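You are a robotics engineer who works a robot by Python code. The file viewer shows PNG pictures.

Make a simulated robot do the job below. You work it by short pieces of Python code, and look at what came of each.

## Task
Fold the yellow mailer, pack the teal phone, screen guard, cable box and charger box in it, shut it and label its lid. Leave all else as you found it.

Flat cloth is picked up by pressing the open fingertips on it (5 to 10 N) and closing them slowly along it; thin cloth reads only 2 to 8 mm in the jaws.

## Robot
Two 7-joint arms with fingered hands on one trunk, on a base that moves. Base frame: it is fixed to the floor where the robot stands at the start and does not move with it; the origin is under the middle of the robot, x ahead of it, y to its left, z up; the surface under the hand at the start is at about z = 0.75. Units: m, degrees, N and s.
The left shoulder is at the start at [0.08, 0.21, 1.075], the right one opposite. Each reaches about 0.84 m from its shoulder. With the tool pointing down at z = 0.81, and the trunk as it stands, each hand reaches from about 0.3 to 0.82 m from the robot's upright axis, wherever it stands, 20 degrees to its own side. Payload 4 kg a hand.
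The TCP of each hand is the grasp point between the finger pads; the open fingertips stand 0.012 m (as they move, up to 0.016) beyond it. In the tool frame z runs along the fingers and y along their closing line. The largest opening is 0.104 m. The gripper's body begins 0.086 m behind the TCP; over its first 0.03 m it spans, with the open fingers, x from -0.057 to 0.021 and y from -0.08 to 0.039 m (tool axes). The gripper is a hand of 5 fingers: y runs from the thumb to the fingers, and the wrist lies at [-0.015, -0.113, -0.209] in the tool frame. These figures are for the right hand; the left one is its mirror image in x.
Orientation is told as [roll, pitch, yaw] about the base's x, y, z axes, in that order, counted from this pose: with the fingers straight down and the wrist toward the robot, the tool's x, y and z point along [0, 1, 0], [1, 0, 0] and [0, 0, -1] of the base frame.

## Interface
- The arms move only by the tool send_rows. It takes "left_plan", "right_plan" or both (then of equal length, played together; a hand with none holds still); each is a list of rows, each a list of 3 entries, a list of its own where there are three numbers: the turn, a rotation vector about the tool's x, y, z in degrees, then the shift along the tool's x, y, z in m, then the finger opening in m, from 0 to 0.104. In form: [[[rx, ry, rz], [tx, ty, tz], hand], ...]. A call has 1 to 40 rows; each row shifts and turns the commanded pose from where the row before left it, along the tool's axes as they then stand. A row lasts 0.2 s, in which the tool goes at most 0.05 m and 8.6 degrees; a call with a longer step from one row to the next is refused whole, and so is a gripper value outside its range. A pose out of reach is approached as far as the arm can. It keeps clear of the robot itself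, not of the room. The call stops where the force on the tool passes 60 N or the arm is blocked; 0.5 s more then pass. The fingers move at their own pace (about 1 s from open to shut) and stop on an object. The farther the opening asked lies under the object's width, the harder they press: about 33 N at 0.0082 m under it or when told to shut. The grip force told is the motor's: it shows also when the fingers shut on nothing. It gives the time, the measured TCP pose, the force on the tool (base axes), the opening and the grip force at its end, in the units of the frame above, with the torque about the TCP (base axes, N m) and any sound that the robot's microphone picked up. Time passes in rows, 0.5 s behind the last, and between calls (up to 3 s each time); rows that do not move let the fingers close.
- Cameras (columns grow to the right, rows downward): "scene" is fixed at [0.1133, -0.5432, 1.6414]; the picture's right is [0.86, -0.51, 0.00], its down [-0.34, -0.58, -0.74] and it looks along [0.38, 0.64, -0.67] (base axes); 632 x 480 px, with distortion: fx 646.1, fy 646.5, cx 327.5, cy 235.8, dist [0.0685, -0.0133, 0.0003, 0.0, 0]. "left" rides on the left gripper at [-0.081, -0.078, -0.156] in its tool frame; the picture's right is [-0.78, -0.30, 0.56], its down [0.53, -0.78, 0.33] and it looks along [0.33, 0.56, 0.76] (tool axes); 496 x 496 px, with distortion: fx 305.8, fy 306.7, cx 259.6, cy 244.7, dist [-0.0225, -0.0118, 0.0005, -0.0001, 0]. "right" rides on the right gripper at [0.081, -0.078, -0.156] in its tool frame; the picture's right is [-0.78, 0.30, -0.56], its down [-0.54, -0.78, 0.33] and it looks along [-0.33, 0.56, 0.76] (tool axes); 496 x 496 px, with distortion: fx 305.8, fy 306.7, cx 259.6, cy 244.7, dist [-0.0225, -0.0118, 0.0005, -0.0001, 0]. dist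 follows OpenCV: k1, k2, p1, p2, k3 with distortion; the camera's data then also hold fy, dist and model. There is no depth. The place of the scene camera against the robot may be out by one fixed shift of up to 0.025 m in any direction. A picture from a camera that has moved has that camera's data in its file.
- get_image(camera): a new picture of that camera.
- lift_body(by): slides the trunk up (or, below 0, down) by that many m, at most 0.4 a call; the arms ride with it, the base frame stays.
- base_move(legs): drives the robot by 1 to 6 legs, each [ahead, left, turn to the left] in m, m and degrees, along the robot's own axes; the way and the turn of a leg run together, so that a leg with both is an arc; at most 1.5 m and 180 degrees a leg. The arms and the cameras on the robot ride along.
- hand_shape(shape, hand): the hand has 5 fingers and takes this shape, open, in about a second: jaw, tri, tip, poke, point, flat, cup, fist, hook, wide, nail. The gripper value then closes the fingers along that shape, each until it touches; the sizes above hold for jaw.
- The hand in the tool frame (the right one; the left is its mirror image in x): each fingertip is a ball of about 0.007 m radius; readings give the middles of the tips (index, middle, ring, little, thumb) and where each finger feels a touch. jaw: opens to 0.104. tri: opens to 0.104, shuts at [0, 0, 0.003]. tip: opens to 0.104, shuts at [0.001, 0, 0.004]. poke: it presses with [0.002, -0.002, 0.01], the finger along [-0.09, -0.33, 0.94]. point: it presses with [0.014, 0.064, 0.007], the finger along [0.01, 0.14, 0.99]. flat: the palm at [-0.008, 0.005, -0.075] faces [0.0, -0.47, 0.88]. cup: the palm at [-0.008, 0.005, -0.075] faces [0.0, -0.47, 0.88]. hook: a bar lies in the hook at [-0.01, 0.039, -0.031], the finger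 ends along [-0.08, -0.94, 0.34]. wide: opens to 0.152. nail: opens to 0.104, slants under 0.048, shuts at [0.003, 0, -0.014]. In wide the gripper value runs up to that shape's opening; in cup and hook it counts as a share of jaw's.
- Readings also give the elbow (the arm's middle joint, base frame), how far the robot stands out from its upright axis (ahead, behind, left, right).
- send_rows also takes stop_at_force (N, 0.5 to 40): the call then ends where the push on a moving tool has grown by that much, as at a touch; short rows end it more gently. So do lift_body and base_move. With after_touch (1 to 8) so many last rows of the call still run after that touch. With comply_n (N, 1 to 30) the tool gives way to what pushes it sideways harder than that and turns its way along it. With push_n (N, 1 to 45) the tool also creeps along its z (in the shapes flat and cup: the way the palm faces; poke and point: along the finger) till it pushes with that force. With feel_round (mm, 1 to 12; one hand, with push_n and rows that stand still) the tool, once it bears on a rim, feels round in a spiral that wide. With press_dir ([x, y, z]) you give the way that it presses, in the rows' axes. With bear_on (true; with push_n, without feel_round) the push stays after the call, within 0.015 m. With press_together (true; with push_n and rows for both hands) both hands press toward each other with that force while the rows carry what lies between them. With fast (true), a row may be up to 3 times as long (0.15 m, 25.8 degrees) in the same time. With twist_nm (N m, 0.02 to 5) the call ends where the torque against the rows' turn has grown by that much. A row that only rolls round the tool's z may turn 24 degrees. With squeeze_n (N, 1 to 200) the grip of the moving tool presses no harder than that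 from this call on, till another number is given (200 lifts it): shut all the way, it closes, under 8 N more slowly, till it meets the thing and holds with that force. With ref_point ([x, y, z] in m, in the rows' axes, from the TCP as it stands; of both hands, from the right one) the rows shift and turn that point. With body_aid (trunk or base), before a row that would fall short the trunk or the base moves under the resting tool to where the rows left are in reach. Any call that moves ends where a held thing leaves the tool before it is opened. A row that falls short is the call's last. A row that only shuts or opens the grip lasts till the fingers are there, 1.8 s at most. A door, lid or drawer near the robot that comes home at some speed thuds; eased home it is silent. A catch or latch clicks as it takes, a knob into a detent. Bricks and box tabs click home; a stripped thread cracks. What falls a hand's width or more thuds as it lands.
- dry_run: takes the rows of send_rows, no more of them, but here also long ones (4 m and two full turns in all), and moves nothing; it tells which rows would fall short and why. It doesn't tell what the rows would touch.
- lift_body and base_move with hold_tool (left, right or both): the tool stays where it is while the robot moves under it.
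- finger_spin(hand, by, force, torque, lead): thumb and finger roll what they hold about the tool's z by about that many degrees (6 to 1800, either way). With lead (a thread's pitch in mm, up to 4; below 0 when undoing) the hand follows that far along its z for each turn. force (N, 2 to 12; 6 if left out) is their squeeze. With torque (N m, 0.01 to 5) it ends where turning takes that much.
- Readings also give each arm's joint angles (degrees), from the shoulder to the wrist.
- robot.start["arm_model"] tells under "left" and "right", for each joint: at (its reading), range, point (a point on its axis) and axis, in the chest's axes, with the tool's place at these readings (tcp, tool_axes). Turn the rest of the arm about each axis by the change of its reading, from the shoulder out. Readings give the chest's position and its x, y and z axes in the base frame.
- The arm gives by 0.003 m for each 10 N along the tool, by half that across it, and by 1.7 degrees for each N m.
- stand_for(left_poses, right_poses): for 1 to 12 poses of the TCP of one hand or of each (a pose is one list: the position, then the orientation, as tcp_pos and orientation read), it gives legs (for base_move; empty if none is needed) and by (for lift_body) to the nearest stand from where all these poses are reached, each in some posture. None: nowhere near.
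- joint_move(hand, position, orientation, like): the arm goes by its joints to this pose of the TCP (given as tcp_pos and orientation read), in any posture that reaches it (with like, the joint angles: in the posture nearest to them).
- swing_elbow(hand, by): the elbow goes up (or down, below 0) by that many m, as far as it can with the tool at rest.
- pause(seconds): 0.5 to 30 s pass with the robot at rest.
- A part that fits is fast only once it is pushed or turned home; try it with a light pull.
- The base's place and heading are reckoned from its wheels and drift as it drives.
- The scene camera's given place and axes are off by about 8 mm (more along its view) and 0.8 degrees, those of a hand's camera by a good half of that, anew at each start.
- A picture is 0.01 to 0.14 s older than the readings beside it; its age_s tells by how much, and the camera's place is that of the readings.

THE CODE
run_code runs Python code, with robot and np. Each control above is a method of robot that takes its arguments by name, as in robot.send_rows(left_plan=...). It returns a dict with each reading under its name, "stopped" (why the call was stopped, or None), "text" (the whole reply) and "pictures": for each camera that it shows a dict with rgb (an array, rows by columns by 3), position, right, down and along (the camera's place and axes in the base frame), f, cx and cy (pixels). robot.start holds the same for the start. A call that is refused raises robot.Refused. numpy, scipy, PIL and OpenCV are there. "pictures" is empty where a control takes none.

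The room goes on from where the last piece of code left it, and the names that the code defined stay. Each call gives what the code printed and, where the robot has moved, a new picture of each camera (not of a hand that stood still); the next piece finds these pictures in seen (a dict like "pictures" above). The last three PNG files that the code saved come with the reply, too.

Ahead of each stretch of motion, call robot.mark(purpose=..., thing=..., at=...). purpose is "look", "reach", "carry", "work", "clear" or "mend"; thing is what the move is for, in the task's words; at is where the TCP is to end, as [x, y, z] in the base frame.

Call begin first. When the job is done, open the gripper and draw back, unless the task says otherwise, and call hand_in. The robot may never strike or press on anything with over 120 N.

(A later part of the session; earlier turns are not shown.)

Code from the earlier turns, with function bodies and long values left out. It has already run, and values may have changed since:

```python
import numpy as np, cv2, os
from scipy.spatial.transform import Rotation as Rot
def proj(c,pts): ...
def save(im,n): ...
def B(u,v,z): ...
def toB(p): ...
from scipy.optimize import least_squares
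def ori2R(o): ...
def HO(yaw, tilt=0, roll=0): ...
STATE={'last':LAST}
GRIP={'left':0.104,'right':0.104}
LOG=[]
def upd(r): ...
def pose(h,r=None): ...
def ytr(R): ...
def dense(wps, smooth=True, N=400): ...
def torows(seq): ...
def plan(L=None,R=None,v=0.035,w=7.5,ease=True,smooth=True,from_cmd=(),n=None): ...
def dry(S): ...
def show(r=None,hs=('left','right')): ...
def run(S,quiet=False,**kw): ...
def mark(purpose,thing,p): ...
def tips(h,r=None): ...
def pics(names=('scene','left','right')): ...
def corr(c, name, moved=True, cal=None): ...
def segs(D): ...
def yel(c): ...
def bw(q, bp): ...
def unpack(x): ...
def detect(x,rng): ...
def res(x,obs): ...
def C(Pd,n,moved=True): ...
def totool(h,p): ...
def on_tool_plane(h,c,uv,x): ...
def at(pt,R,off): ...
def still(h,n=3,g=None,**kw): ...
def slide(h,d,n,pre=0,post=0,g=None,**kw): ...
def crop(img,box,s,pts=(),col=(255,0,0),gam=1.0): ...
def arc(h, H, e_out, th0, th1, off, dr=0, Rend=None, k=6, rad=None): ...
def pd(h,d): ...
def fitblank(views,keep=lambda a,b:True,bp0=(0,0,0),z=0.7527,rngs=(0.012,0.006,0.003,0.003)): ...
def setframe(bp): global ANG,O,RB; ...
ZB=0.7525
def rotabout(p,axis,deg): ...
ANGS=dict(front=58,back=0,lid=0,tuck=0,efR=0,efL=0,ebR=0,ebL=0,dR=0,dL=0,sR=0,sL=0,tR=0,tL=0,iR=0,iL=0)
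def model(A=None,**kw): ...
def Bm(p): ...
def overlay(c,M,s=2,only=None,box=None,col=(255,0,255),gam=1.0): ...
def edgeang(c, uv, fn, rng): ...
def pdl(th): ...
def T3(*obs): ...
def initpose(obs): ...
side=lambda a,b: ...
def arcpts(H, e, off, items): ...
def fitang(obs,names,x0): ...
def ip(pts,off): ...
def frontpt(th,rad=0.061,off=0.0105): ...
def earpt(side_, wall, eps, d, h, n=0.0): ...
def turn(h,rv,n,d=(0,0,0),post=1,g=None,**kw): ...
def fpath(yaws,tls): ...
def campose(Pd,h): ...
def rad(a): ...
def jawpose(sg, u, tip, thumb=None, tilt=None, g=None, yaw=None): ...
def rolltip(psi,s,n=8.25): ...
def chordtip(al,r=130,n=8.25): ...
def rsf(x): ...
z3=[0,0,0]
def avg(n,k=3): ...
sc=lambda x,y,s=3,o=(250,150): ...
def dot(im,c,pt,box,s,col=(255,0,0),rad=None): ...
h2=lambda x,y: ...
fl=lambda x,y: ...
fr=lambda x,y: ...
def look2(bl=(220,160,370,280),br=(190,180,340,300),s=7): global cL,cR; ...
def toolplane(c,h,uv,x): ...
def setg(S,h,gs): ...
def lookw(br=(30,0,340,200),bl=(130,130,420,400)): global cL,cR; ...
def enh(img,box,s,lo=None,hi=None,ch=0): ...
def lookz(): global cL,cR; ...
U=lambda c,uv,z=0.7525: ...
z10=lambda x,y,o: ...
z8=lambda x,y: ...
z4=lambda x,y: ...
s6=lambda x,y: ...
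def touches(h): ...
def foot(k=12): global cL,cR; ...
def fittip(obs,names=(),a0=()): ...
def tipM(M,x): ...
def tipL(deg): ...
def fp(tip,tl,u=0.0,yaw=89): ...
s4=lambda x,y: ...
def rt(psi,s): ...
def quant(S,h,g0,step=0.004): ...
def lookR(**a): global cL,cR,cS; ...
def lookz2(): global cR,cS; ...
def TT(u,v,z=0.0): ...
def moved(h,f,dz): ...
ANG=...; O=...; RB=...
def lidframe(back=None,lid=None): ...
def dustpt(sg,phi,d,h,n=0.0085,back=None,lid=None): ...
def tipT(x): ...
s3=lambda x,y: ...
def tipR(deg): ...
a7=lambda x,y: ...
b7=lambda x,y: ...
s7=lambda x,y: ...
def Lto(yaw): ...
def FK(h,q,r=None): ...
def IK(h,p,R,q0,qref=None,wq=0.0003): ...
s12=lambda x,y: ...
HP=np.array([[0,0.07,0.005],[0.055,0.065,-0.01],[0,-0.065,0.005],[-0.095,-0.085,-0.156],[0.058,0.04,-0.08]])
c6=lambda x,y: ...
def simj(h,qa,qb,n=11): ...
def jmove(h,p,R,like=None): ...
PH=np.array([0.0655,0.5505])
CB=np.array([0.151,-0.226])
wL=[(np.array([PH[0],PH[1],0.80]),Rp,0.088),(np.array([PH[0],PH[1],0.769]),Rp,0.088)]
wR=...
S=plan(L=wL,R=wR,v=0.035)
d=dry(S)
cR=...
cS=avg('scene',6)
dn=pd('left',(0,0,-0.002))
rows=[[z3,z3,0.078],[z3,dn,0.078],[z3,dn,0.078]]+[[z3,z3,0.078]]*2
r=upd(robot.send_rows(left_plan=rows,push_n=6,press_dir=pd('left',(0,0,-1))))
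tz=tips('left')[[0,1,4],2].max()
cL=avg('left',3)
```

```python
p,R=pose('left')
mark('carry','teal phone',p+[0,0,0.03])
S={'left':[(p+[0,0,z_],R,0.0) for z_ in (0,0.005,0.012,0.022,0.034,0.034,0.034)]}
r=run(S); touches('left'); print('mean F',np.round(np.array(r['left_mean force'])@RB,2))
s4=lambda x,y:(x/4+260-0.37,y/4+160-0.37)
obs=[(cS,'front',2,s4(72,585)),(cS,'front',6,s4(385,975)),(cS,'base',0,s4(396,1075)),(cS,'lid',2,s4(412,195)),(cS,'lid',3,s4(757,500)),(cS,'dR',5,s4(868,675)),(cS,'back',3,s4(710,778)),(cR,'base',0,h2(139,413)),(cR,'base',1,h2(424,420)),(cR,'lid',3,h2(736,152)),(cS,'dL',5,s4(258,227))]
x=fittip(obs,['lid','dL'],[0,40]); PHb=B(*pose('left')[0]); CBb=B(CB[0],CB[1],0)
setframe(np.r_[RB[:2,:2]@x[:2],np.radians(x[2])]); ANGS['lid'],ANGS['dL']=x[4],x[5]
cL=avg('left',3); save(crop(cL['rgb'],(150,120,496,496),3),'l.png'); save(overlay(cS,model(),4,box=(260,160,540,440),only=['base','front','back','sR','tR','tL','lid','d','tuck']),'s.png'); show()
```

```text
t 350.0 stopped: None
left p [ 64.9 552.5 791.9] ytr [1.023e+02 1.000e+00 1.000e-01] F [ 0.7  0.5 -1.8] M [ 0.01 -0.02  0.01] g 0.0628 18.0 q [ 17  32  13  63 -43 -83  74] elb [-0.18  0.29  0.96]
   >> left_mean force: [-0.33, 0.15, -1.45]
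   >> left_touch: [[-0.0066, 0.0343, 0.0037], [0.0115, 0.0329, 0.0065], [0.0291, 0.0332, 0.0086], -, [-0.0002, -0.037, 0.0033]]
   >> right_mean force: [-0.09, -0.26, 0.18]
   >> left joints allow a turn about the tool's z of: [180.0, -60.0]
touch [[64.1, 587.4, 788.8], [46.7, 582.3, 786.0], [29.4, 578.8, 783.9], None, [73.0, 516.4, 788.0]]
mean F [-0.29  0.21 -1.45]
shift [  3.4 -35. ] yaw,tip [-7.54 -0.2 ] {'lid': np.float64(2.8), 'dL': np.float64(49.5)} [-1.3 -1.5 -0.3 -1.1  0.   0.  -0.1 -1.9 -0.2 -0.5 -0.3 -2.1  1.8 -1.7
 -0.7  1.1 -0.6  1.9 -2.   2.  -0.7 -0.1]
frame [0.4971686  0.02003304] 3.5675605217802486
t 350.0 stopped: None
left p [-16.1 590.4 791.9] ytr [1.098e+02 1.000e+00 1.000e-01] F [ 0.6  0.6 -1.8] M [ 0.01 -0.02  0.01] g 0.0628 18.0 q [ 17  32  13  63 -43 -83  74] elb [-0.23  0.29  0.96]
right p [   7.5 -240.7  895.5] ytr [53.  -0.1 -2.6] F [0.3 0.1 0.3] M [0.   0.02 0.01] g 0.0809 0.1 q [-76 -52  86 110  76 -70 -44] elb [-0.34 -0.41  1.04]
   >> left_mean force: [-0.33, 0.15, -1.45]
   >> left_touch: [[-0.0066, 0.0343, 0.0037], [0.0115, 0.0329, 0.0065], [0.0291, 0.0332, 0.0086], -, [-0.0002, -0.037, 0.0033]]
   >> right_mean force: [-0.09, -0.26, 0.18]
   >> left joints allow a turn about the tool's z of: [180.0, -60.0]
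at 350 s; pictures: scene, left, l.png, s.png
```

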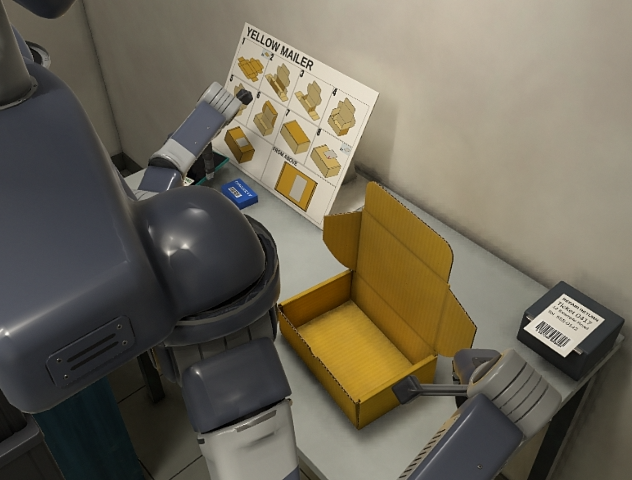

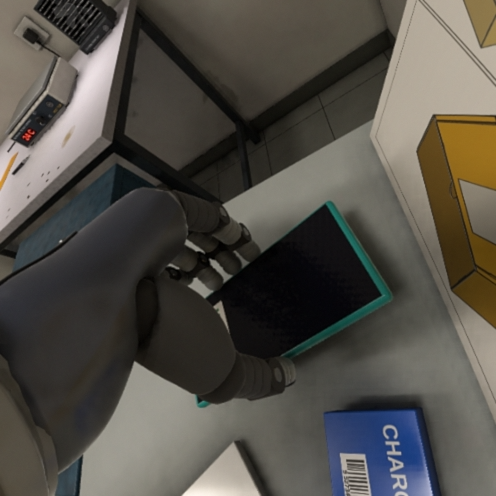

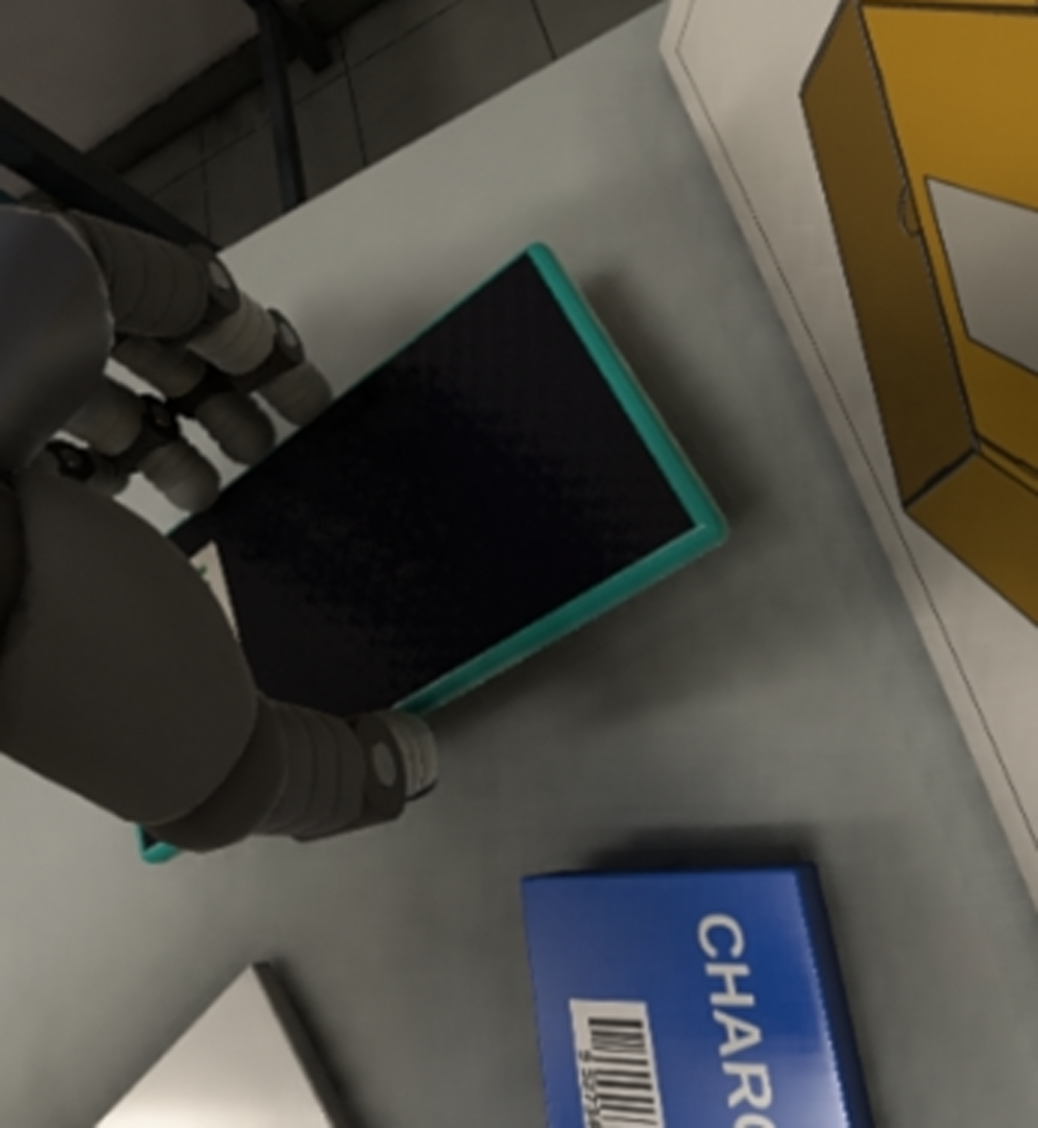

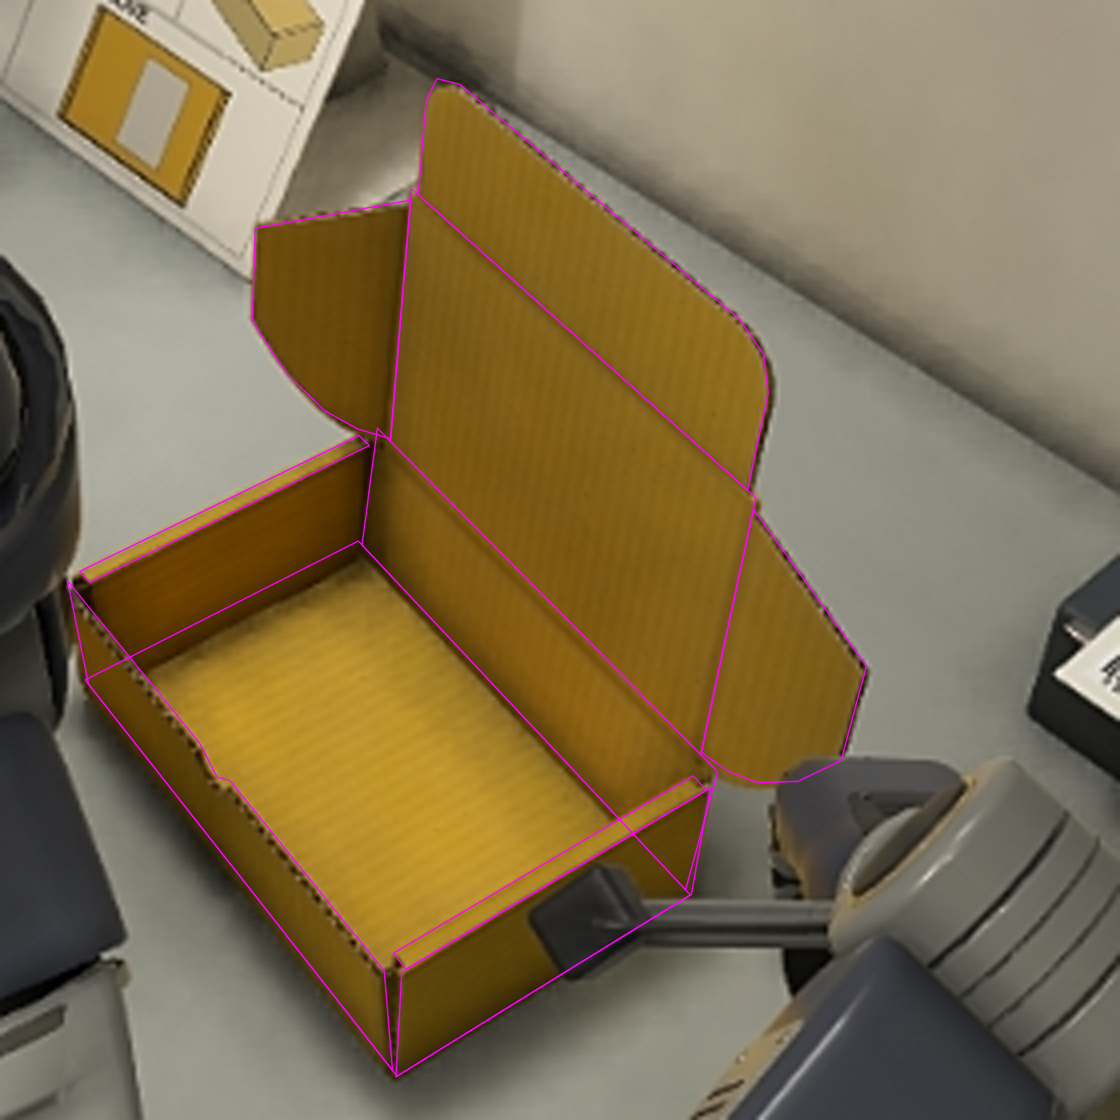

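```python
print(O,ANG)
from PIL import Image
for cam in ['scene','left','right']:
    c=robot.get_image(camera=cam)
    c=c['pictures'][cam] if 'pictures' in c else c
    Image.fromarray(np.asarray(c['rgb']).astype(np.uint8)).resize((c['rgb'].shape[1]*2,c['rgb'].shape[0]*2),Image.LANCZOS).save(f'/tmp/now_{cam}.png')
```

```text
[0.4971686  0.02003304] 3.5675605217802486
at 350 s; pictures: now_scene.png, now_left.png, now_right.png
```

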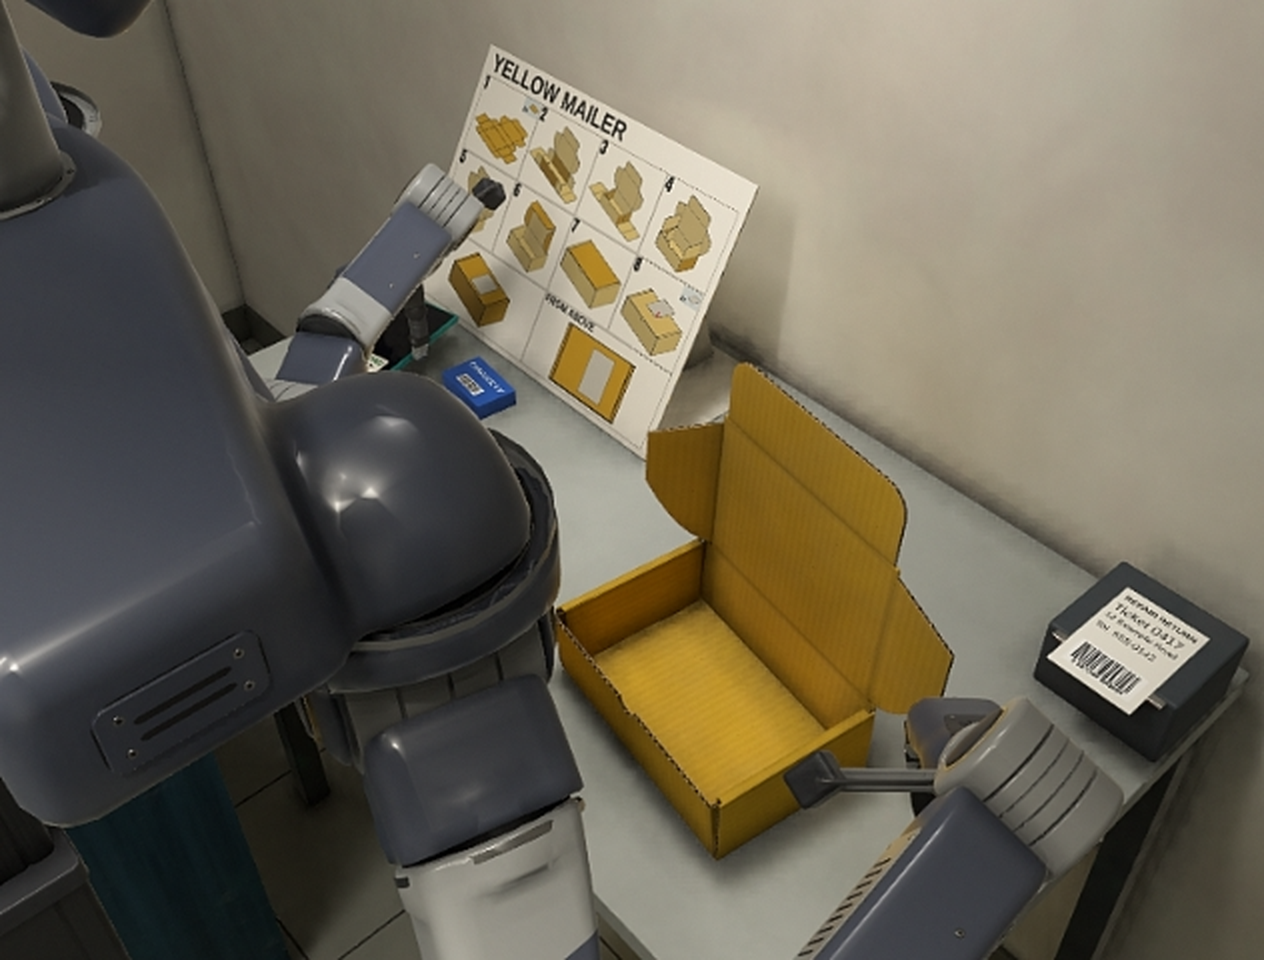

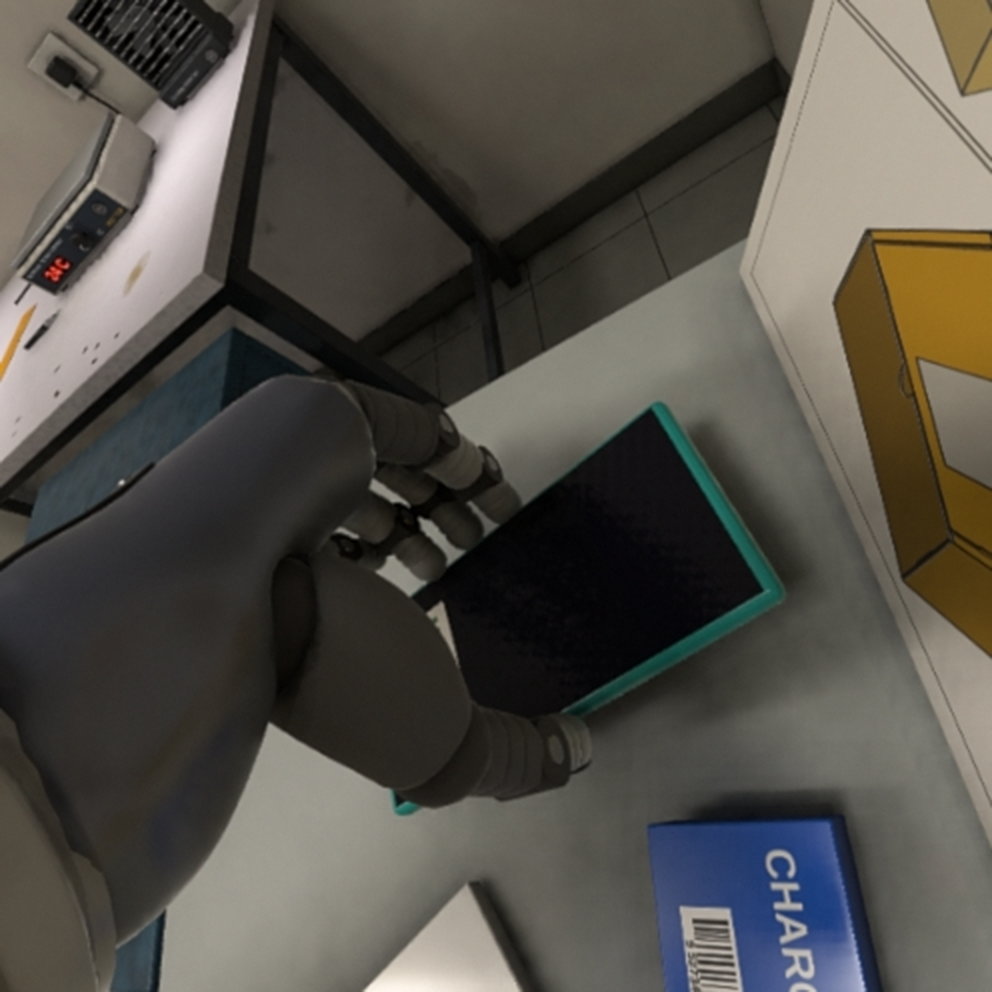

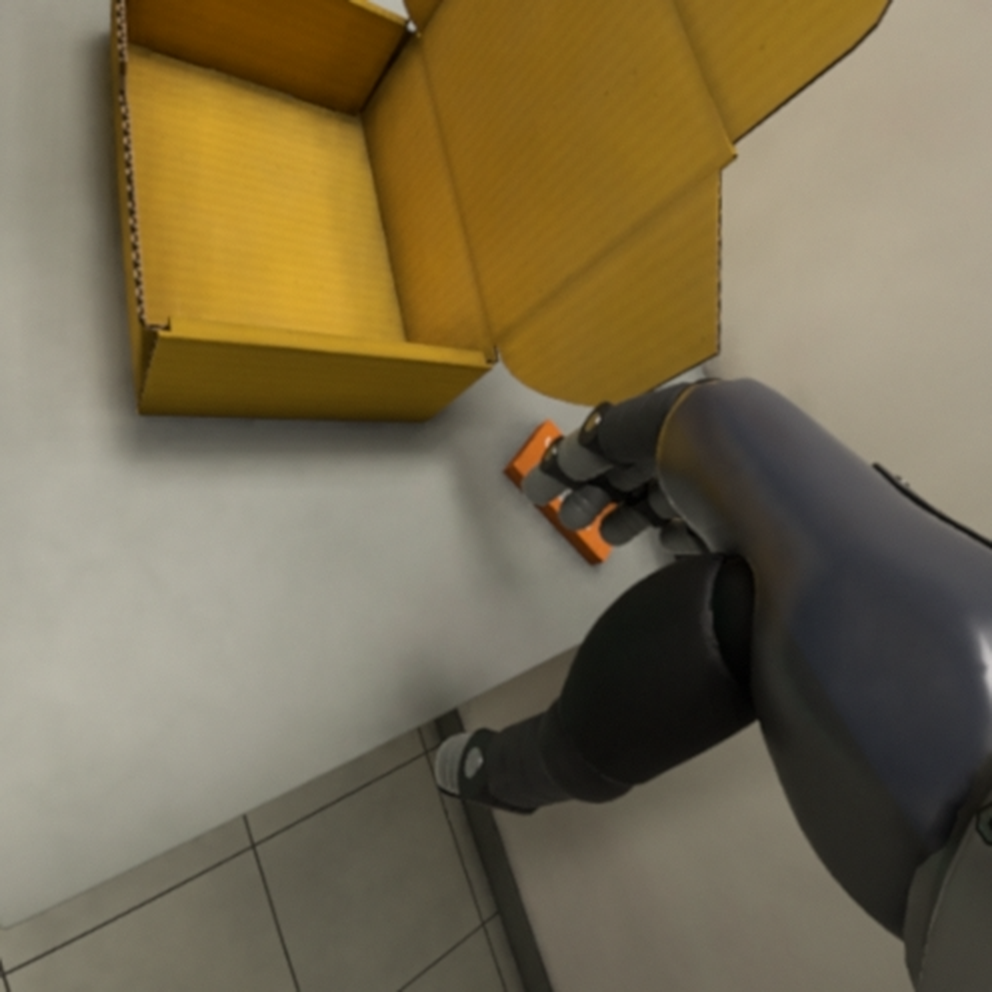

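```python
print(HP)
for h in ('left','right'):
    p,R=pose(h); print(h,np.round(p*1000,1),ytr(R)); print(np.round(tips(h)*1000,1))
print(STATE['last']['text'])
```

```text
[[ 0.     0.07   0.005]
 [ 0.055  0.065 -0.01 ]
 [ 0.    -0.065  0.005]
 [-0.095 -0.085 -0.156]
 [ 0.058  0.04  -0.08 ]]
left [-16.1 590.4 791.9] [1.098e+02 1.000e+00 1.000e-01]
[[-24.3 628.8 789.2]
 [-39.2 622.8 788.6]
 [-53.3 612.6 793. ]
 [-69.  614.8 804.8]
 [ -1.8 551.4 788.5]]
right [   7.5 -240.7  895.5] [53.  -0.1 -2.6]
[[  31.3 -200.   891.4]
 [  44.2 -210.1  891.9]
 [  57.7 -219.4  896.3]
 [  69.4 -227.4  912.6]
 [ -21.7 -279.3  892.7]]
time: 350.0
left_tcp_pos: [0.4444, 0.6083, 0.7919]
left_orientation: [0.1, -1.0, 113.4]
left_ft_force: [0.6, 0.6, -1.8]
left_mean force: [-0.33, 0.15, -1.45]
left_moment: [0.01, -0.02, 0.01]
left_grip_width: 0.0628
left_finger_force: 18.0
left_shape: jaw
left_fingertips: [[-0.0053, 0.0388, 0.0034], [0.0108, 0.0383, 0.004], [0.0275, 0.0335, -0.0005], [0.0416, 0.0411, -0.0121], [-0.0002, -0.0416, 0.0027]]
left_touch: [[-0.0066, 0.0343, 0.0037], [0.0115, 0.0329, 0.0065], [0.0291, 0.0332, 0.0086], -, [-0.0002, -0.037, 0.0033]]
left_joint angles: [17.2, 31.5, 12.6, 63.1, -42.9, -83.0, 74.2]
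left_elbow: [0.2524, 0.2982, 0.9604]
right_tcp_pos: [0.5196, -0.2197, 0.8955]
right_orientation: [-2.6, 0.1, 56.6]
right_ft_force: [0.3, 0.1, 0.3]
right_mean force: [-0.09, -0.26, 0.18]
right_moment: [0.0, 0.02, 0.01]
right_grip_width: 0.0809
right_finger_force: 0.1
right_shape: jaw
right_fingertips: [[0.0056, 0.0468, 0.0038], [-0.0108, 0.0465, 0.004], [-0.0273, 0.0472, 0.0004], [-0.0422, 0.0478, -0.0153], [0.0002, -0.0484, 0.0029]]
right_joint angles: [-75.5, -52.4, 86.5, 110.3, 76.3, -70.2, -44.0]
right_elbow: [0.1823, -0.4113, 1.044]
left joints allow a turn about the tool's z of: [180.0, -60.0]
trunk travel left (down, up): [-0.601, 0.239]
robot x, y, heading: [0.0897, 0.0132, 11.7]
stands out: [0.529, 0.27, 0.575, 0.506]
chest position: [0.0933, 0.014, 1.2262]
chest axes: [[0.9788, 0.2049, -0.002], [-0.2049, 0.9788, 0.0001], [0.002, 0.0003, 1.0]]
at 350 s; pictures: none, as the robot has not moved
```

```python
cl=avg('left',3); cs=avg('scene',3)
p,R=pose('left')
save(np.hstack([crop(cl['rgb'],(300,180,420,320),6,gam=0.7),crop(cl['rgb'],(170,330,290,470),6,gam=0.7)]),'a.png')
save(crop(cs['rgb'],(160,130,260,210),9,gam=0.7),'b.png')
```

```text
at 350 s; pictures: a.png, b.png
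```

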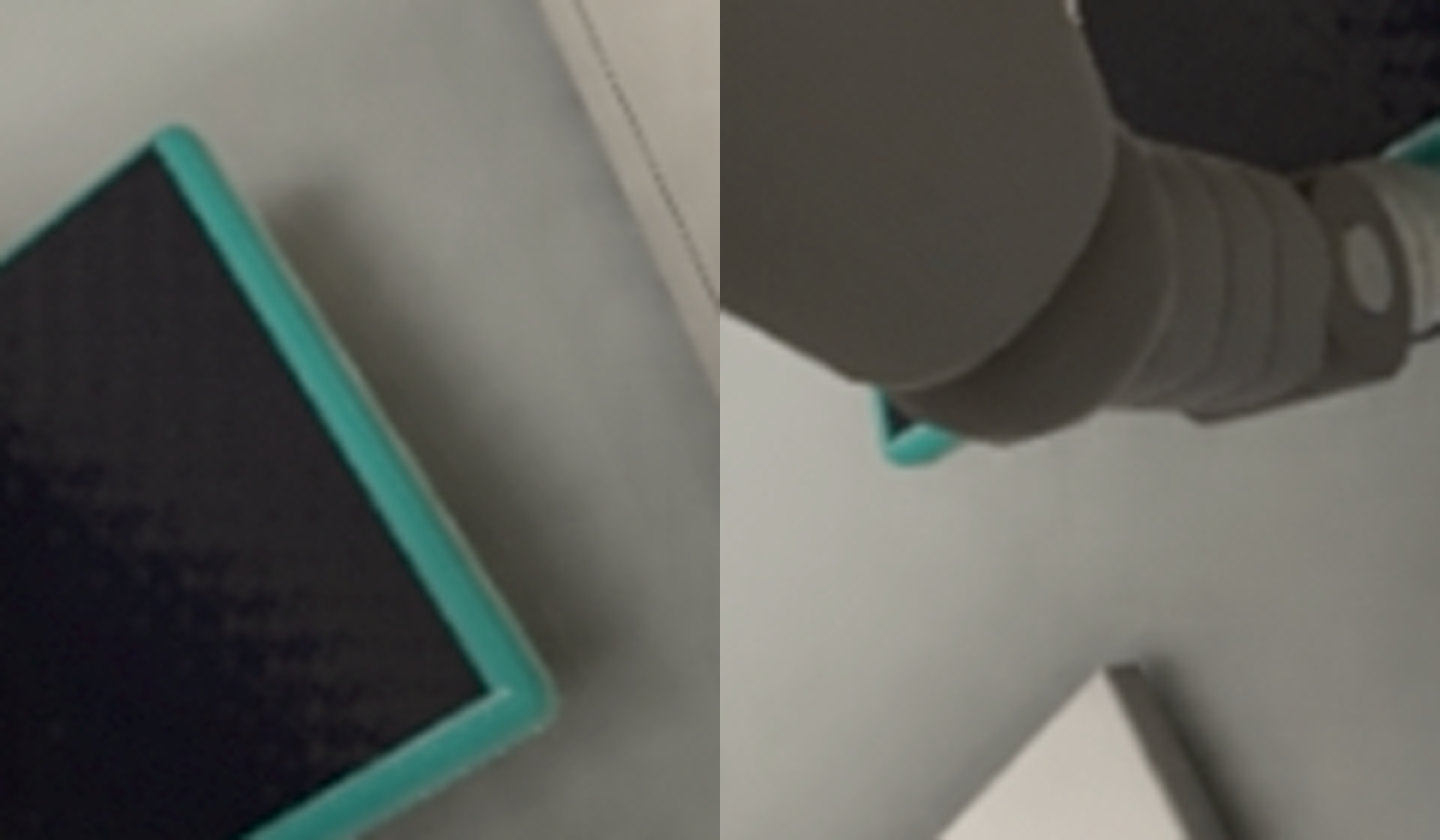

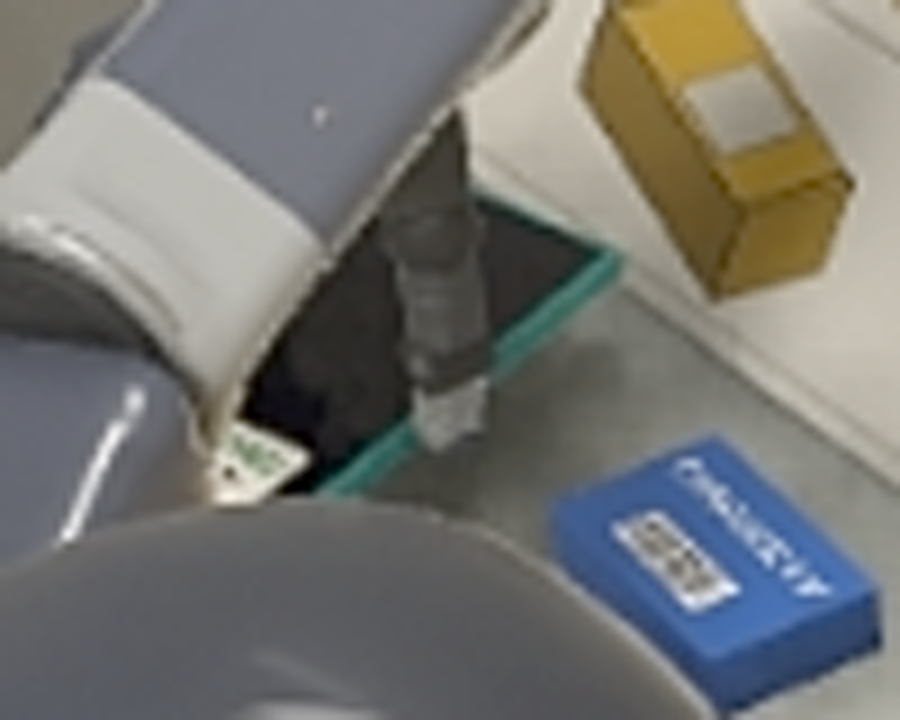

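```python
cp=lambda x,y,box,s:(box[0]+x/s-0.5,box[1]+y/s-0.5)
A_=cp(152,147,(300,180),6);B_=cp(489,692,(300,180),6);C_=cp(173,434,(170,330),6);Bs=cp(602,250,(160,130),9)
p,R=pose('left')
def rs(x):
    Rp=Rot.from_euler('xyz',x[3:6],degrees=True).as_matrix(); L,W=x[6],0.062
    pts=np.array([[-L/2,W/2,0],[-L/2,-W/2,0],[L/2,-W/2,0]])@Rp.T+x[:3]
    w=Bm(p+pts@R.T)
    return np.r_[(proj(cl,w)-np.array([A_,B_,C_])).ravel(),0.3*(proj(cs,w[1:2])[0]-Bs),(x[1]+0.0015)*500,(x[2]-0.001)*300,x[3]*0.2]
s=least_squares(rs,[0,0,0,0,0,0,0.13],x_scale=[.01]*3+[1]*3+[.01]); print(np.round(s.x,4),np.round(s.fun,1))
rl=-s.x[4]
for r_ in (6,-6): print(r_,np.round(HO(0,0,r_)@Rot.from_euler('xyz',s.x[3:6],degrees=True).as_matrix()[:,0],3))
PHT=s.x.copy()
```

```text
[-4.0000e-04 -3.2000e-03  2.1000e-03 -1.6752e+00 -5.7270e+00 -3.5360e-01
  1.3980e-01] [ 0.  -0.  -0.1 -0.1 -0.1 -0.1 -0.1  0.2 -0.8  0.3 -0.3]
6 [-0.006  1.     0.005]
-6 [-0.006  0.979 -0.203]
at 350 s; pictures: none, as the robot has not moved
```

```python
m=lambda *a: np.array(a,float)/1000
S=plan(L=[(m(-28,565,850),HO(98,0,1)),(m(-65,330,900),HO(52,0,3)),(m(-42,100,895),HO(12,0,5)),(m(-2,8,850),HO(0,0,6)),(m(4,0,800),HO(0,0,6)),(m(4,0,776),HO(0,0,6))],v=0.04,w=7.5)
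for p_,R_,g_ in S['left']: print(np.round(p_*1000),ytr(R_),g_)
dry(S);
```

```text
[-16. 590. 792.] [1.098e+02 1.000e+00 1.000e-01] 0.0
[-19. 585. 811.] [106.7   0.8   0.4] 0.0
[-26. 570. 845.] [99.8  0.2  0.9] 0.0
[-33. 547. 861.] [92.5  0.1  1.2] 0.0
[-41. 515. 873.] [85.1  0.2  1.6] 0.0
[-49. 478. 883.] [77.9  0.2  1.9] 0.0
[-55. 440. 891.] [71.2  0.2  2.2] 0.0
[-60. 401. 896.] [64.7  0.2  2.5] 0.0
[-64. 362. 899.] [57.9  0.1  2.8] 0.0
[-65. 323. 900.] [50.8  0.   3.1] 0.0
[-64. 284. 900.] [44.   0.1  3.4] 0.0
[-61. 244. 899.] [37.3  0.2  3.7] 0.0
[-58. 205. 899.] [30.7  0.2  4.1] 0.0
[-53. 166. 898.] [24.   0.1  4.4] 0.0
[-47. 127. 896.] [17.1  0.1  4.8] 0.0
[-39.  89. 894.] [10.7  0.   5.1] 0.0
[-26.  53. 884.] [6.9 0.  5.4] 0.0
[-10.  22. 866.] [3.  0.  5.7] 0.0
[  1.   4. 835.] [ 0. -0.  6.] 0.0
[  4.   0. 796.] [ 0. -0.  6.] 0.0
[  4.   0. 776.] [ 0. -0.  6.] 0.0
20 rows; every row is in reach
left fingertips at the last pose, as now bent (base frame): [[0.543, 0.017, 0.77], [0.542, 0.034, 0.771], [0.536, 0.05, 0.777], [0.543, 0.063, 0.791], [0.463, 0.018, 0.771]]
at 350 s; pictures: scene
```

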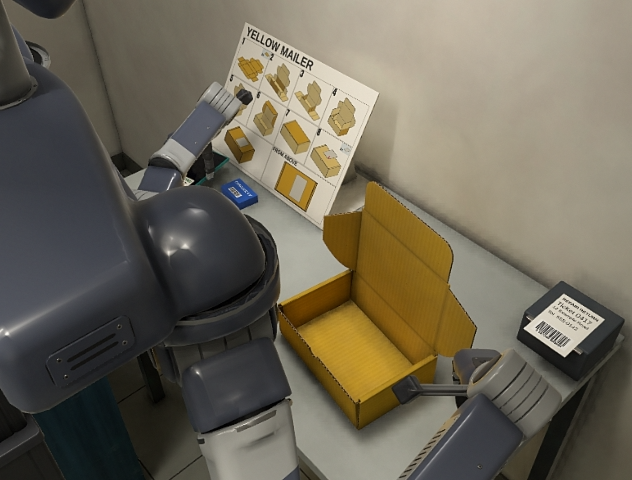

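```python
S=plan(L=[(m(-28,565,850),HO(98,0,1)),(m(-65,330,900),HO(52,0,3)),(m(-42,100,895),HO(12,0,5)),(m(-2,8,855),HO(0,0,6)),(m(4,0,810),HO(0,0,6)),(m(4,0,776),HO(0,0,6))],v=0.034,w=7.5)
mark('carry','teal phone',m(4,0,763))
r=run(S)
if not r['stopped']:
    slide('left',[0,0,-0.018],6,stop_at_force=3.0)
    print(STATE['last']['left_touch'])
```

```text
t 352.1 stopped: stopped in row 9 (left hand): the held thing left the tool; the commanded pose is now the measured one
left p [-53.2 430.1 892.2] ytr [70.7  0.7  2.3] F [ 0.7  0.2 -0.1] M [ 0.    0.   -0.03] g 0.022 0.0 q [  6   9   4 113 -31 -96  41] elb [-0.33  0.24  0.93]
   >> left joints allow a turn about the tool's z of: [110.0, -170.0]
   >> stopped in row 9 (left hand): the held thing left the tool; the commanded pose is now the measured one
at 352 s; pictures: scene, left
```

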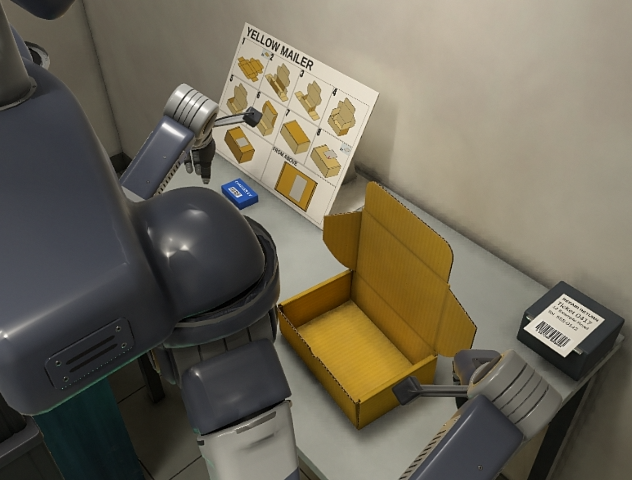

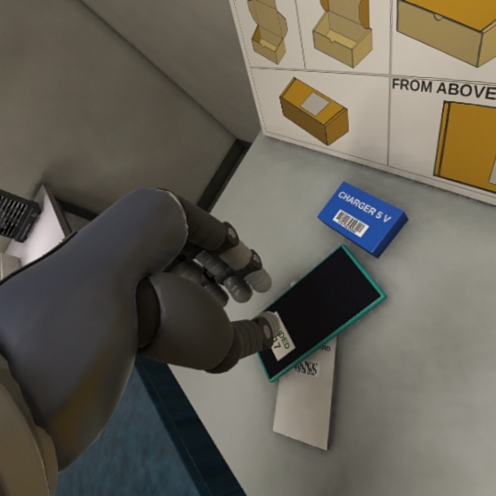

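```python
print(STATE['last']['text'])
cl=avg('left',4); cs=avg('scene',3)
save(crop(cl['rgb'],(230,160,430,470),4,gam=0.75),'a.png')
save(crop(cs['rgb'],(130,130,290,230),7,gam=0.7),'b.png')
print(np.round(toB(cl['position'])*1000))
```

```text
time: 352.1
left_tcp_pos: [0.4173, 0.446, 0.8922]
left_orientation: [2.3, -0.7, 74.3]
left_ft_force: [0.7, 0.2, -0.1]
left_moment: [0.0, 0.0, -0.03]
left_grip_width: 0.022
left_finger_force: 0.0
left_shape: jaw
left_fingertips: [[-0.0064, 0.0182, 0.0042], [0.0109, 0.0189, 0.0038], [0.0268, 0.0234, 0.0014], [0.0421, 0.0347, -0.0093], [-0.0004, -0.0171, 0.0026]]
left_joint angles: [6.2, 8.9, 4.2, 112.9, -30.9, -96.4, 40.6]
left_elbow: [0.1538, 0.2425, 0.927]
right_tcp_pos: [0.5206, -0.2194, 0.8955]
right_orientation: [-2.6, 0.1, 56.6]
right_ft_force: [0.4, 0.4, -0.2]
right_moment: [0.01, 0.02, 0.03]
right_grip_width: 0.0809
right_finger_force: 0.1
right_shape: jaw
right_fingertips: [[0.0056, 0.0468, 0.0038], [-0.0108, 0.0465, 0.004], [-0.0273, 0.0472, 0.0004], [-0.0422, 0.0478, -0.0153], [0.0002, -0.0484, 0.0029]]
right_joint angles: [-75.7, -52.4, 86.5, 110.2, 76.2, -70.1, -44.0]
right_elbow: [0.1817, -0.4131, 1.0466]
left joints allow a turn about the tool's z of: [110.0, -170.0]
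trunk travel left (down, up): [-0.601, 0.239]
robot x, y, heading: [0.0897, 0.0132, 11.7]
stands out: [0.45, 0.27, 0.423, 0.506]
chest position: [0.0934, 0.014, 1.2262]
chest axes: [[0.9788, 0.205, -0.0021], [-0.205, 0.9788, 0.0001], [0.0021, 0.0003, 1.0]]
stopped in row 9 (left hand): the held thing left the tool; the commanded pose is now the measured one
[   5.  324. 1042.]
at 353 s; pictures: a.png, b.png
```

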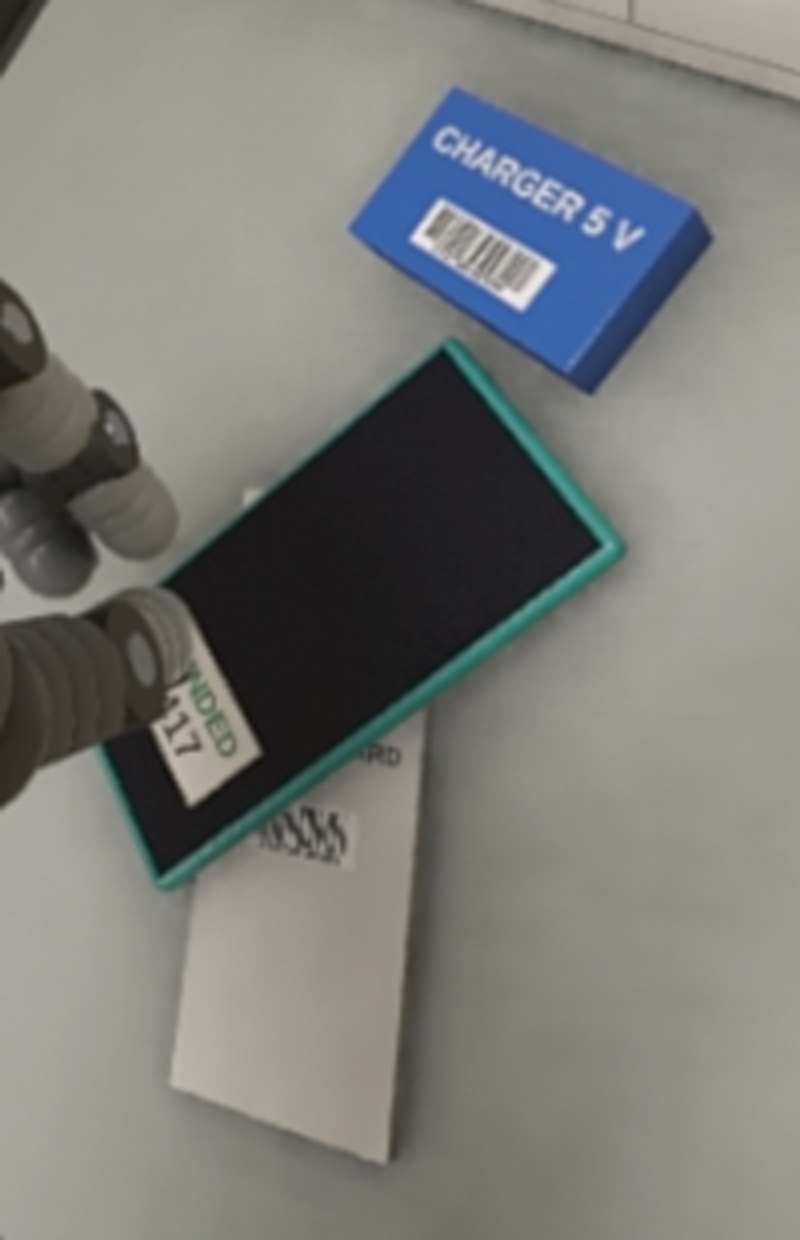

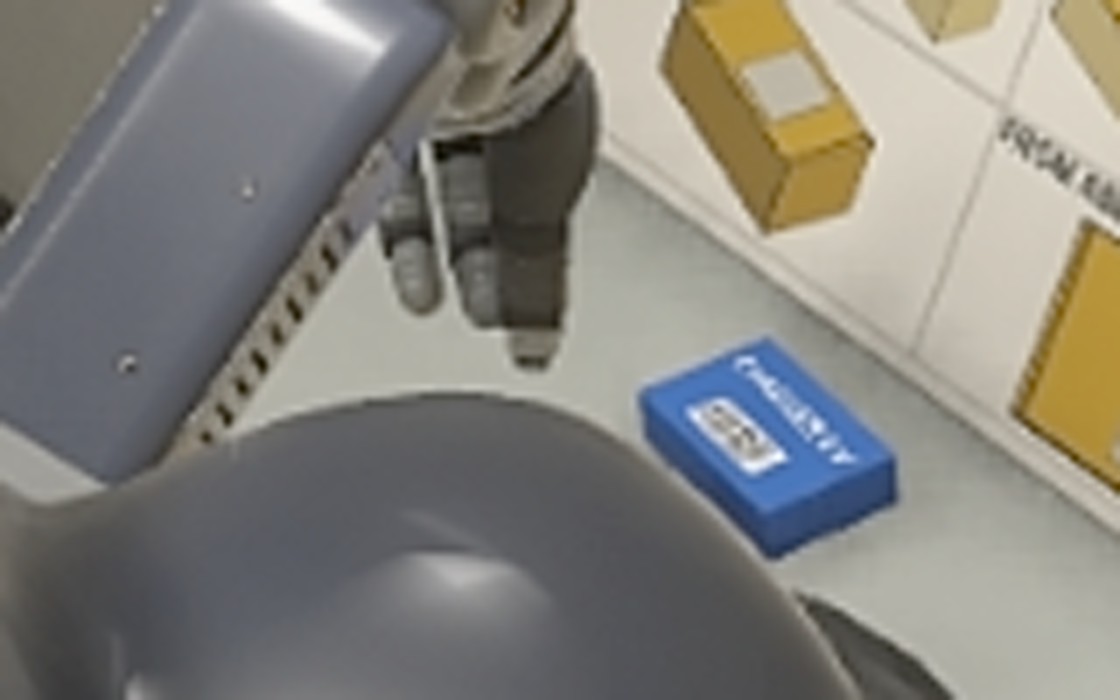

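```python
bx=(230,160)
A_=cp(445,349,bx,4);B_=cp(602,547,bx,4);C_=cp(162,877,bx,4)
def rs(x):
    Rp=Rot.from_euler('xyz',x[3:6],degrees=True).as_matrix(); L,W=0.1398,0.062
    pts=np.array([[L/2,W/2,0],[L/2,-W/2,0],[-L/2,-W/2,0]])@Rp.T+x[:3]
    return np.r_[(proj(cl,Bm(pts))-np.array([A_,B_,C_])).ravel(),x[3]*0.1,x[4]*0.1]
s=least_squares(rs,[-0.03,0.47,0.765,0,0,10],x_scale=[.01]*3+[1]*3); print(np.round(s.x,4),np.round(s.fun,1))
for z in (0.760,0.765,0.77):
    print(z,[U(cl,q,z)[:2] for q in (A_,B_,C_)])
for z in (0.753,0.757):
    print('guard',z,[U(cl,cp(*q,bx,4),z)[:2] for q in ((245,490),(171,1085),(388,1162),(428,715))])
print('charger',[U(cl,cp(*q,bx,4),0.770)[:2] for q in ((350,229),(455,87),(695,206),(566,372))],[U(cl,cp(*q,bx,4),0.750)[:2] for q in ((713,238),(591,394))])
T3((cl,cp(350,229,bx,4)),(cs,cp(639,388,(130,130),7)));T3((cl,cp(455,87,bx,4)),(cs,cp(768,337,(130,130),7)));T3((cl,cp(695,206,bx,4)),(cs,cp(893,452,(130,130),7)));T3((cl,cp(566,372,bx,4)),(cs,cp(765,510,(130,130),7)));T3((cl,cp(591,394,bx,4)),(cs,cp(772,558,(130,130),7)));
print(ZB)
```

```text
[ -0.0669   0.4673   0.764    2.4839  -1.9785 -11.8788] [ 0.   0.  -0.  -0.  -0.   0.   0.2 -0.2]
0.76 [array([  7.8, 487.8]), array([ -5.1, 424.3]), array([-141.7,  451.4])]
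0.765 [array([  7.8, 484.9]), array([ -4.9, 422.6]), array([-139.1,  449.2])]
0.77 [array([  7.7, 482. ]), array([ -4.7, 420.8]), array([-136.5,  446.9])]
guard 0.753 [array([-57.6, 511.8]), array([-174.7,  416.9]), array([-137.7,  371.6]), array([-62.7, 431. ])]
guard 0.757 [array([-56.7, 509.2]), array([-172.2,  415.6]), array([-135.7,  370.9]), array([-61.8, 429.5])]
charger [array([ 17.3, 528.2]), array([ 64. , 530.9]), array([ 68. , 456.1]), array([ 20.8, 453.7])] [array([ 68.2, 456.9]), array([ 21.2, 454.5])]
[ 16.9 524.9 774.8] [[-0.3, 0.0], [0.1, 0.1]]
[ 63.5 528.1 773.3] [[0.3, -0.1], [-0.1, -0.0]]
[ 67.5 454.2 773.7] [[0.3, -0.2], [-0.1, 0.0]]
[ 21.1 451.5 773.7] [[0.7, -0.2], [-0.3, -0.0]]
[ 21.7 452.4 753.8] [[0.8, -0.2], [-0.4, -0.1]]
0.7525
at 353 s; pictures: none, as the robot has not moved
```

```python
print([ (l['time'], list(l.get('pictures',{}).keys())) for l in LOG[-6:]])
for l in LOG[-8:]:
    print(l['time'],np.round(pose('left',l)[0]*1000,1),l['left_grip_width'],l['left_finger_force'],l.get('left_touch'),np.round(np.array(l['left_fingertips'])*1000,1).tolist())
```

```text
[(341.9, []), (344.7, []), (347.0, []), (348.3, []), (350.0, []), (352.1, [])]
333.7 [-40.2 246.7 929. ] 0.0991 0.1 None [[-6.2, 59.1, 2.9], [10.7, 57.7, 4.6], [28.2, 59.5, 0.6], [41.4, 54.2, -16.0], [0.0, -59.4, 2.6]]
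338.9 [-13.7 588.6 849.9] 0.0991 0.0 None [[-6.2, 59.1, 2.9], [10.7, 57.7, 4.6], [28.2, 59.5, 0.6], [42.1, 54.2, -18.6], [0.0, -59.4, 2.6]]
341.9 [-15.  589.3 770.3] 0.0877 0.2 None [[-6.3, 51.1, 2.8], [10.6, 50.7, 3.2], [27.9, 52.2, 0.2], [41.4, 50.0, -15.4], [0.2, -51.6, 3.1]]
344.7 [-14.1 590.4 766.4] 0.0636 5.2 [[-0.0053, 0.0343, 0.007], [0.0113, 0.035, 0.0071], [0.0307, 0.0349, 0.0077], None, [-0.0001, -0.0343, 0.0059]] [[-5.8, 39.9, 3.4], [10.7, 38.5, 3.5], [27.2, 35.3, -0.5], [41.7, 35.3, -12.8], [-0.1, -39.9, 2.6]]
347.0 [-14.4 590.8 761.8] 0.0765 0.1 [None, None, None, None, [-0.0024, -0.053, 0.0102]] [[-5.8, 45.7, 4.0], [11.7, 45.5, 4.4], [27.3, 46.7, 0.3], [42.0, 44.9, -13.3], [0.7, -48.4, 3.6]]
348.3 [-13.2 587.8 762.2] 0.0648 17.9 [[-0.0061, 0.0316, 0.0042], [0.0111, 0.0324, 0.0046], [0.0272, 0.031, 0.0028], None, [-0.001, -0.0442, 0.009]] [[-6.8, 36.7, 4.0], [11.0, 36.8, 3.7], [28.0, 36.0, -0.3], [43.0, 42.3, -12.4], [1.5, -44.3, 2.2]]
350.0 [-16.1 590.4 791.9] 0.0628 18.0 [[-0.0066, 0.0343, 0.0037], [0.0115, 0.0329, 0.0065], [0.0291, 0.0332, 0.0086], None, [-0.0002, -0.037, 0.0033]] [[-5.3, 38.8, 3.4], [10.8, 38.3, 4.0], [27.5, 33.5, -0.5], [41.6, 41.1, -12.1], [-0.2, -41.6, 2.7]]
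352.1 [-53.2 430.1 892.2] 0.022 0.0 None [[-6.4, 18.2, 4.2], [10.9, 18.9, 3.8], [26.8, 23.4, 1.4], [42.1, 34.7, -9.3], [-0.4, -17.1, 2.6]]
at 353 s; pictures: none, as the robot has not moved
```

```python
def recam(c,h,r):
    p0=np.array(STATE['last'][h+'_tcp_pos']);R0_=ori2R(STATE['last'][h+'_orientation'])
    p1=np.array(r[h+'_tcp_pos']);R1=ori2R(r[h+'_orientation']); Q=R1@R0_.T
    d=dict(c); d.update(position=p1+Q@(c['position']-p0),right=Q@c['right'],down=Q@c['down'],along=Q@c['along']); return d
cprev=recam(cl,'left',LOG[-2])
gt=cp(1103-720,668,(170,330),6); gb=cp(1140-720,664,(170,330),6)
print(np.round(toB(cprev['position'])*1000))
for z in (0.752,0.754,0.756,0.758,0.760): print(z,U(cprev,gt,z),U(cprev,gb,z))
T3((cprev,gt),(cl,cp(245,490,bx,4)))
# scale
save(np.hstack([crop(cl['rgb'],(310,425,345,460),16,gam=0.9),crop(cl['rgb'],(360,280,395,315),16,gam=0.8)]),'a.png')
```

```text
[ 91. 542. 944.]
0.752 [-63.1 510.9 752. ] [-57.7 511.7 752. ]
0.754 [-61.5 511.3 754. ] [-56.2 512.  754. ]
0.756 [-59.9 511.6 756. ] [-54.6 512.4 756. ]
0.758 [-58.3 511.9 758. ] [-53.1 512.7 758. ]
0.76 [-56.7 512.3 760. ] [-51.5 513.  760. ]
[-58.1 511.  756.1] [[1.9, 1.3], [-1.3, 0.1]]
at 353 s; pictures: a.png
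```

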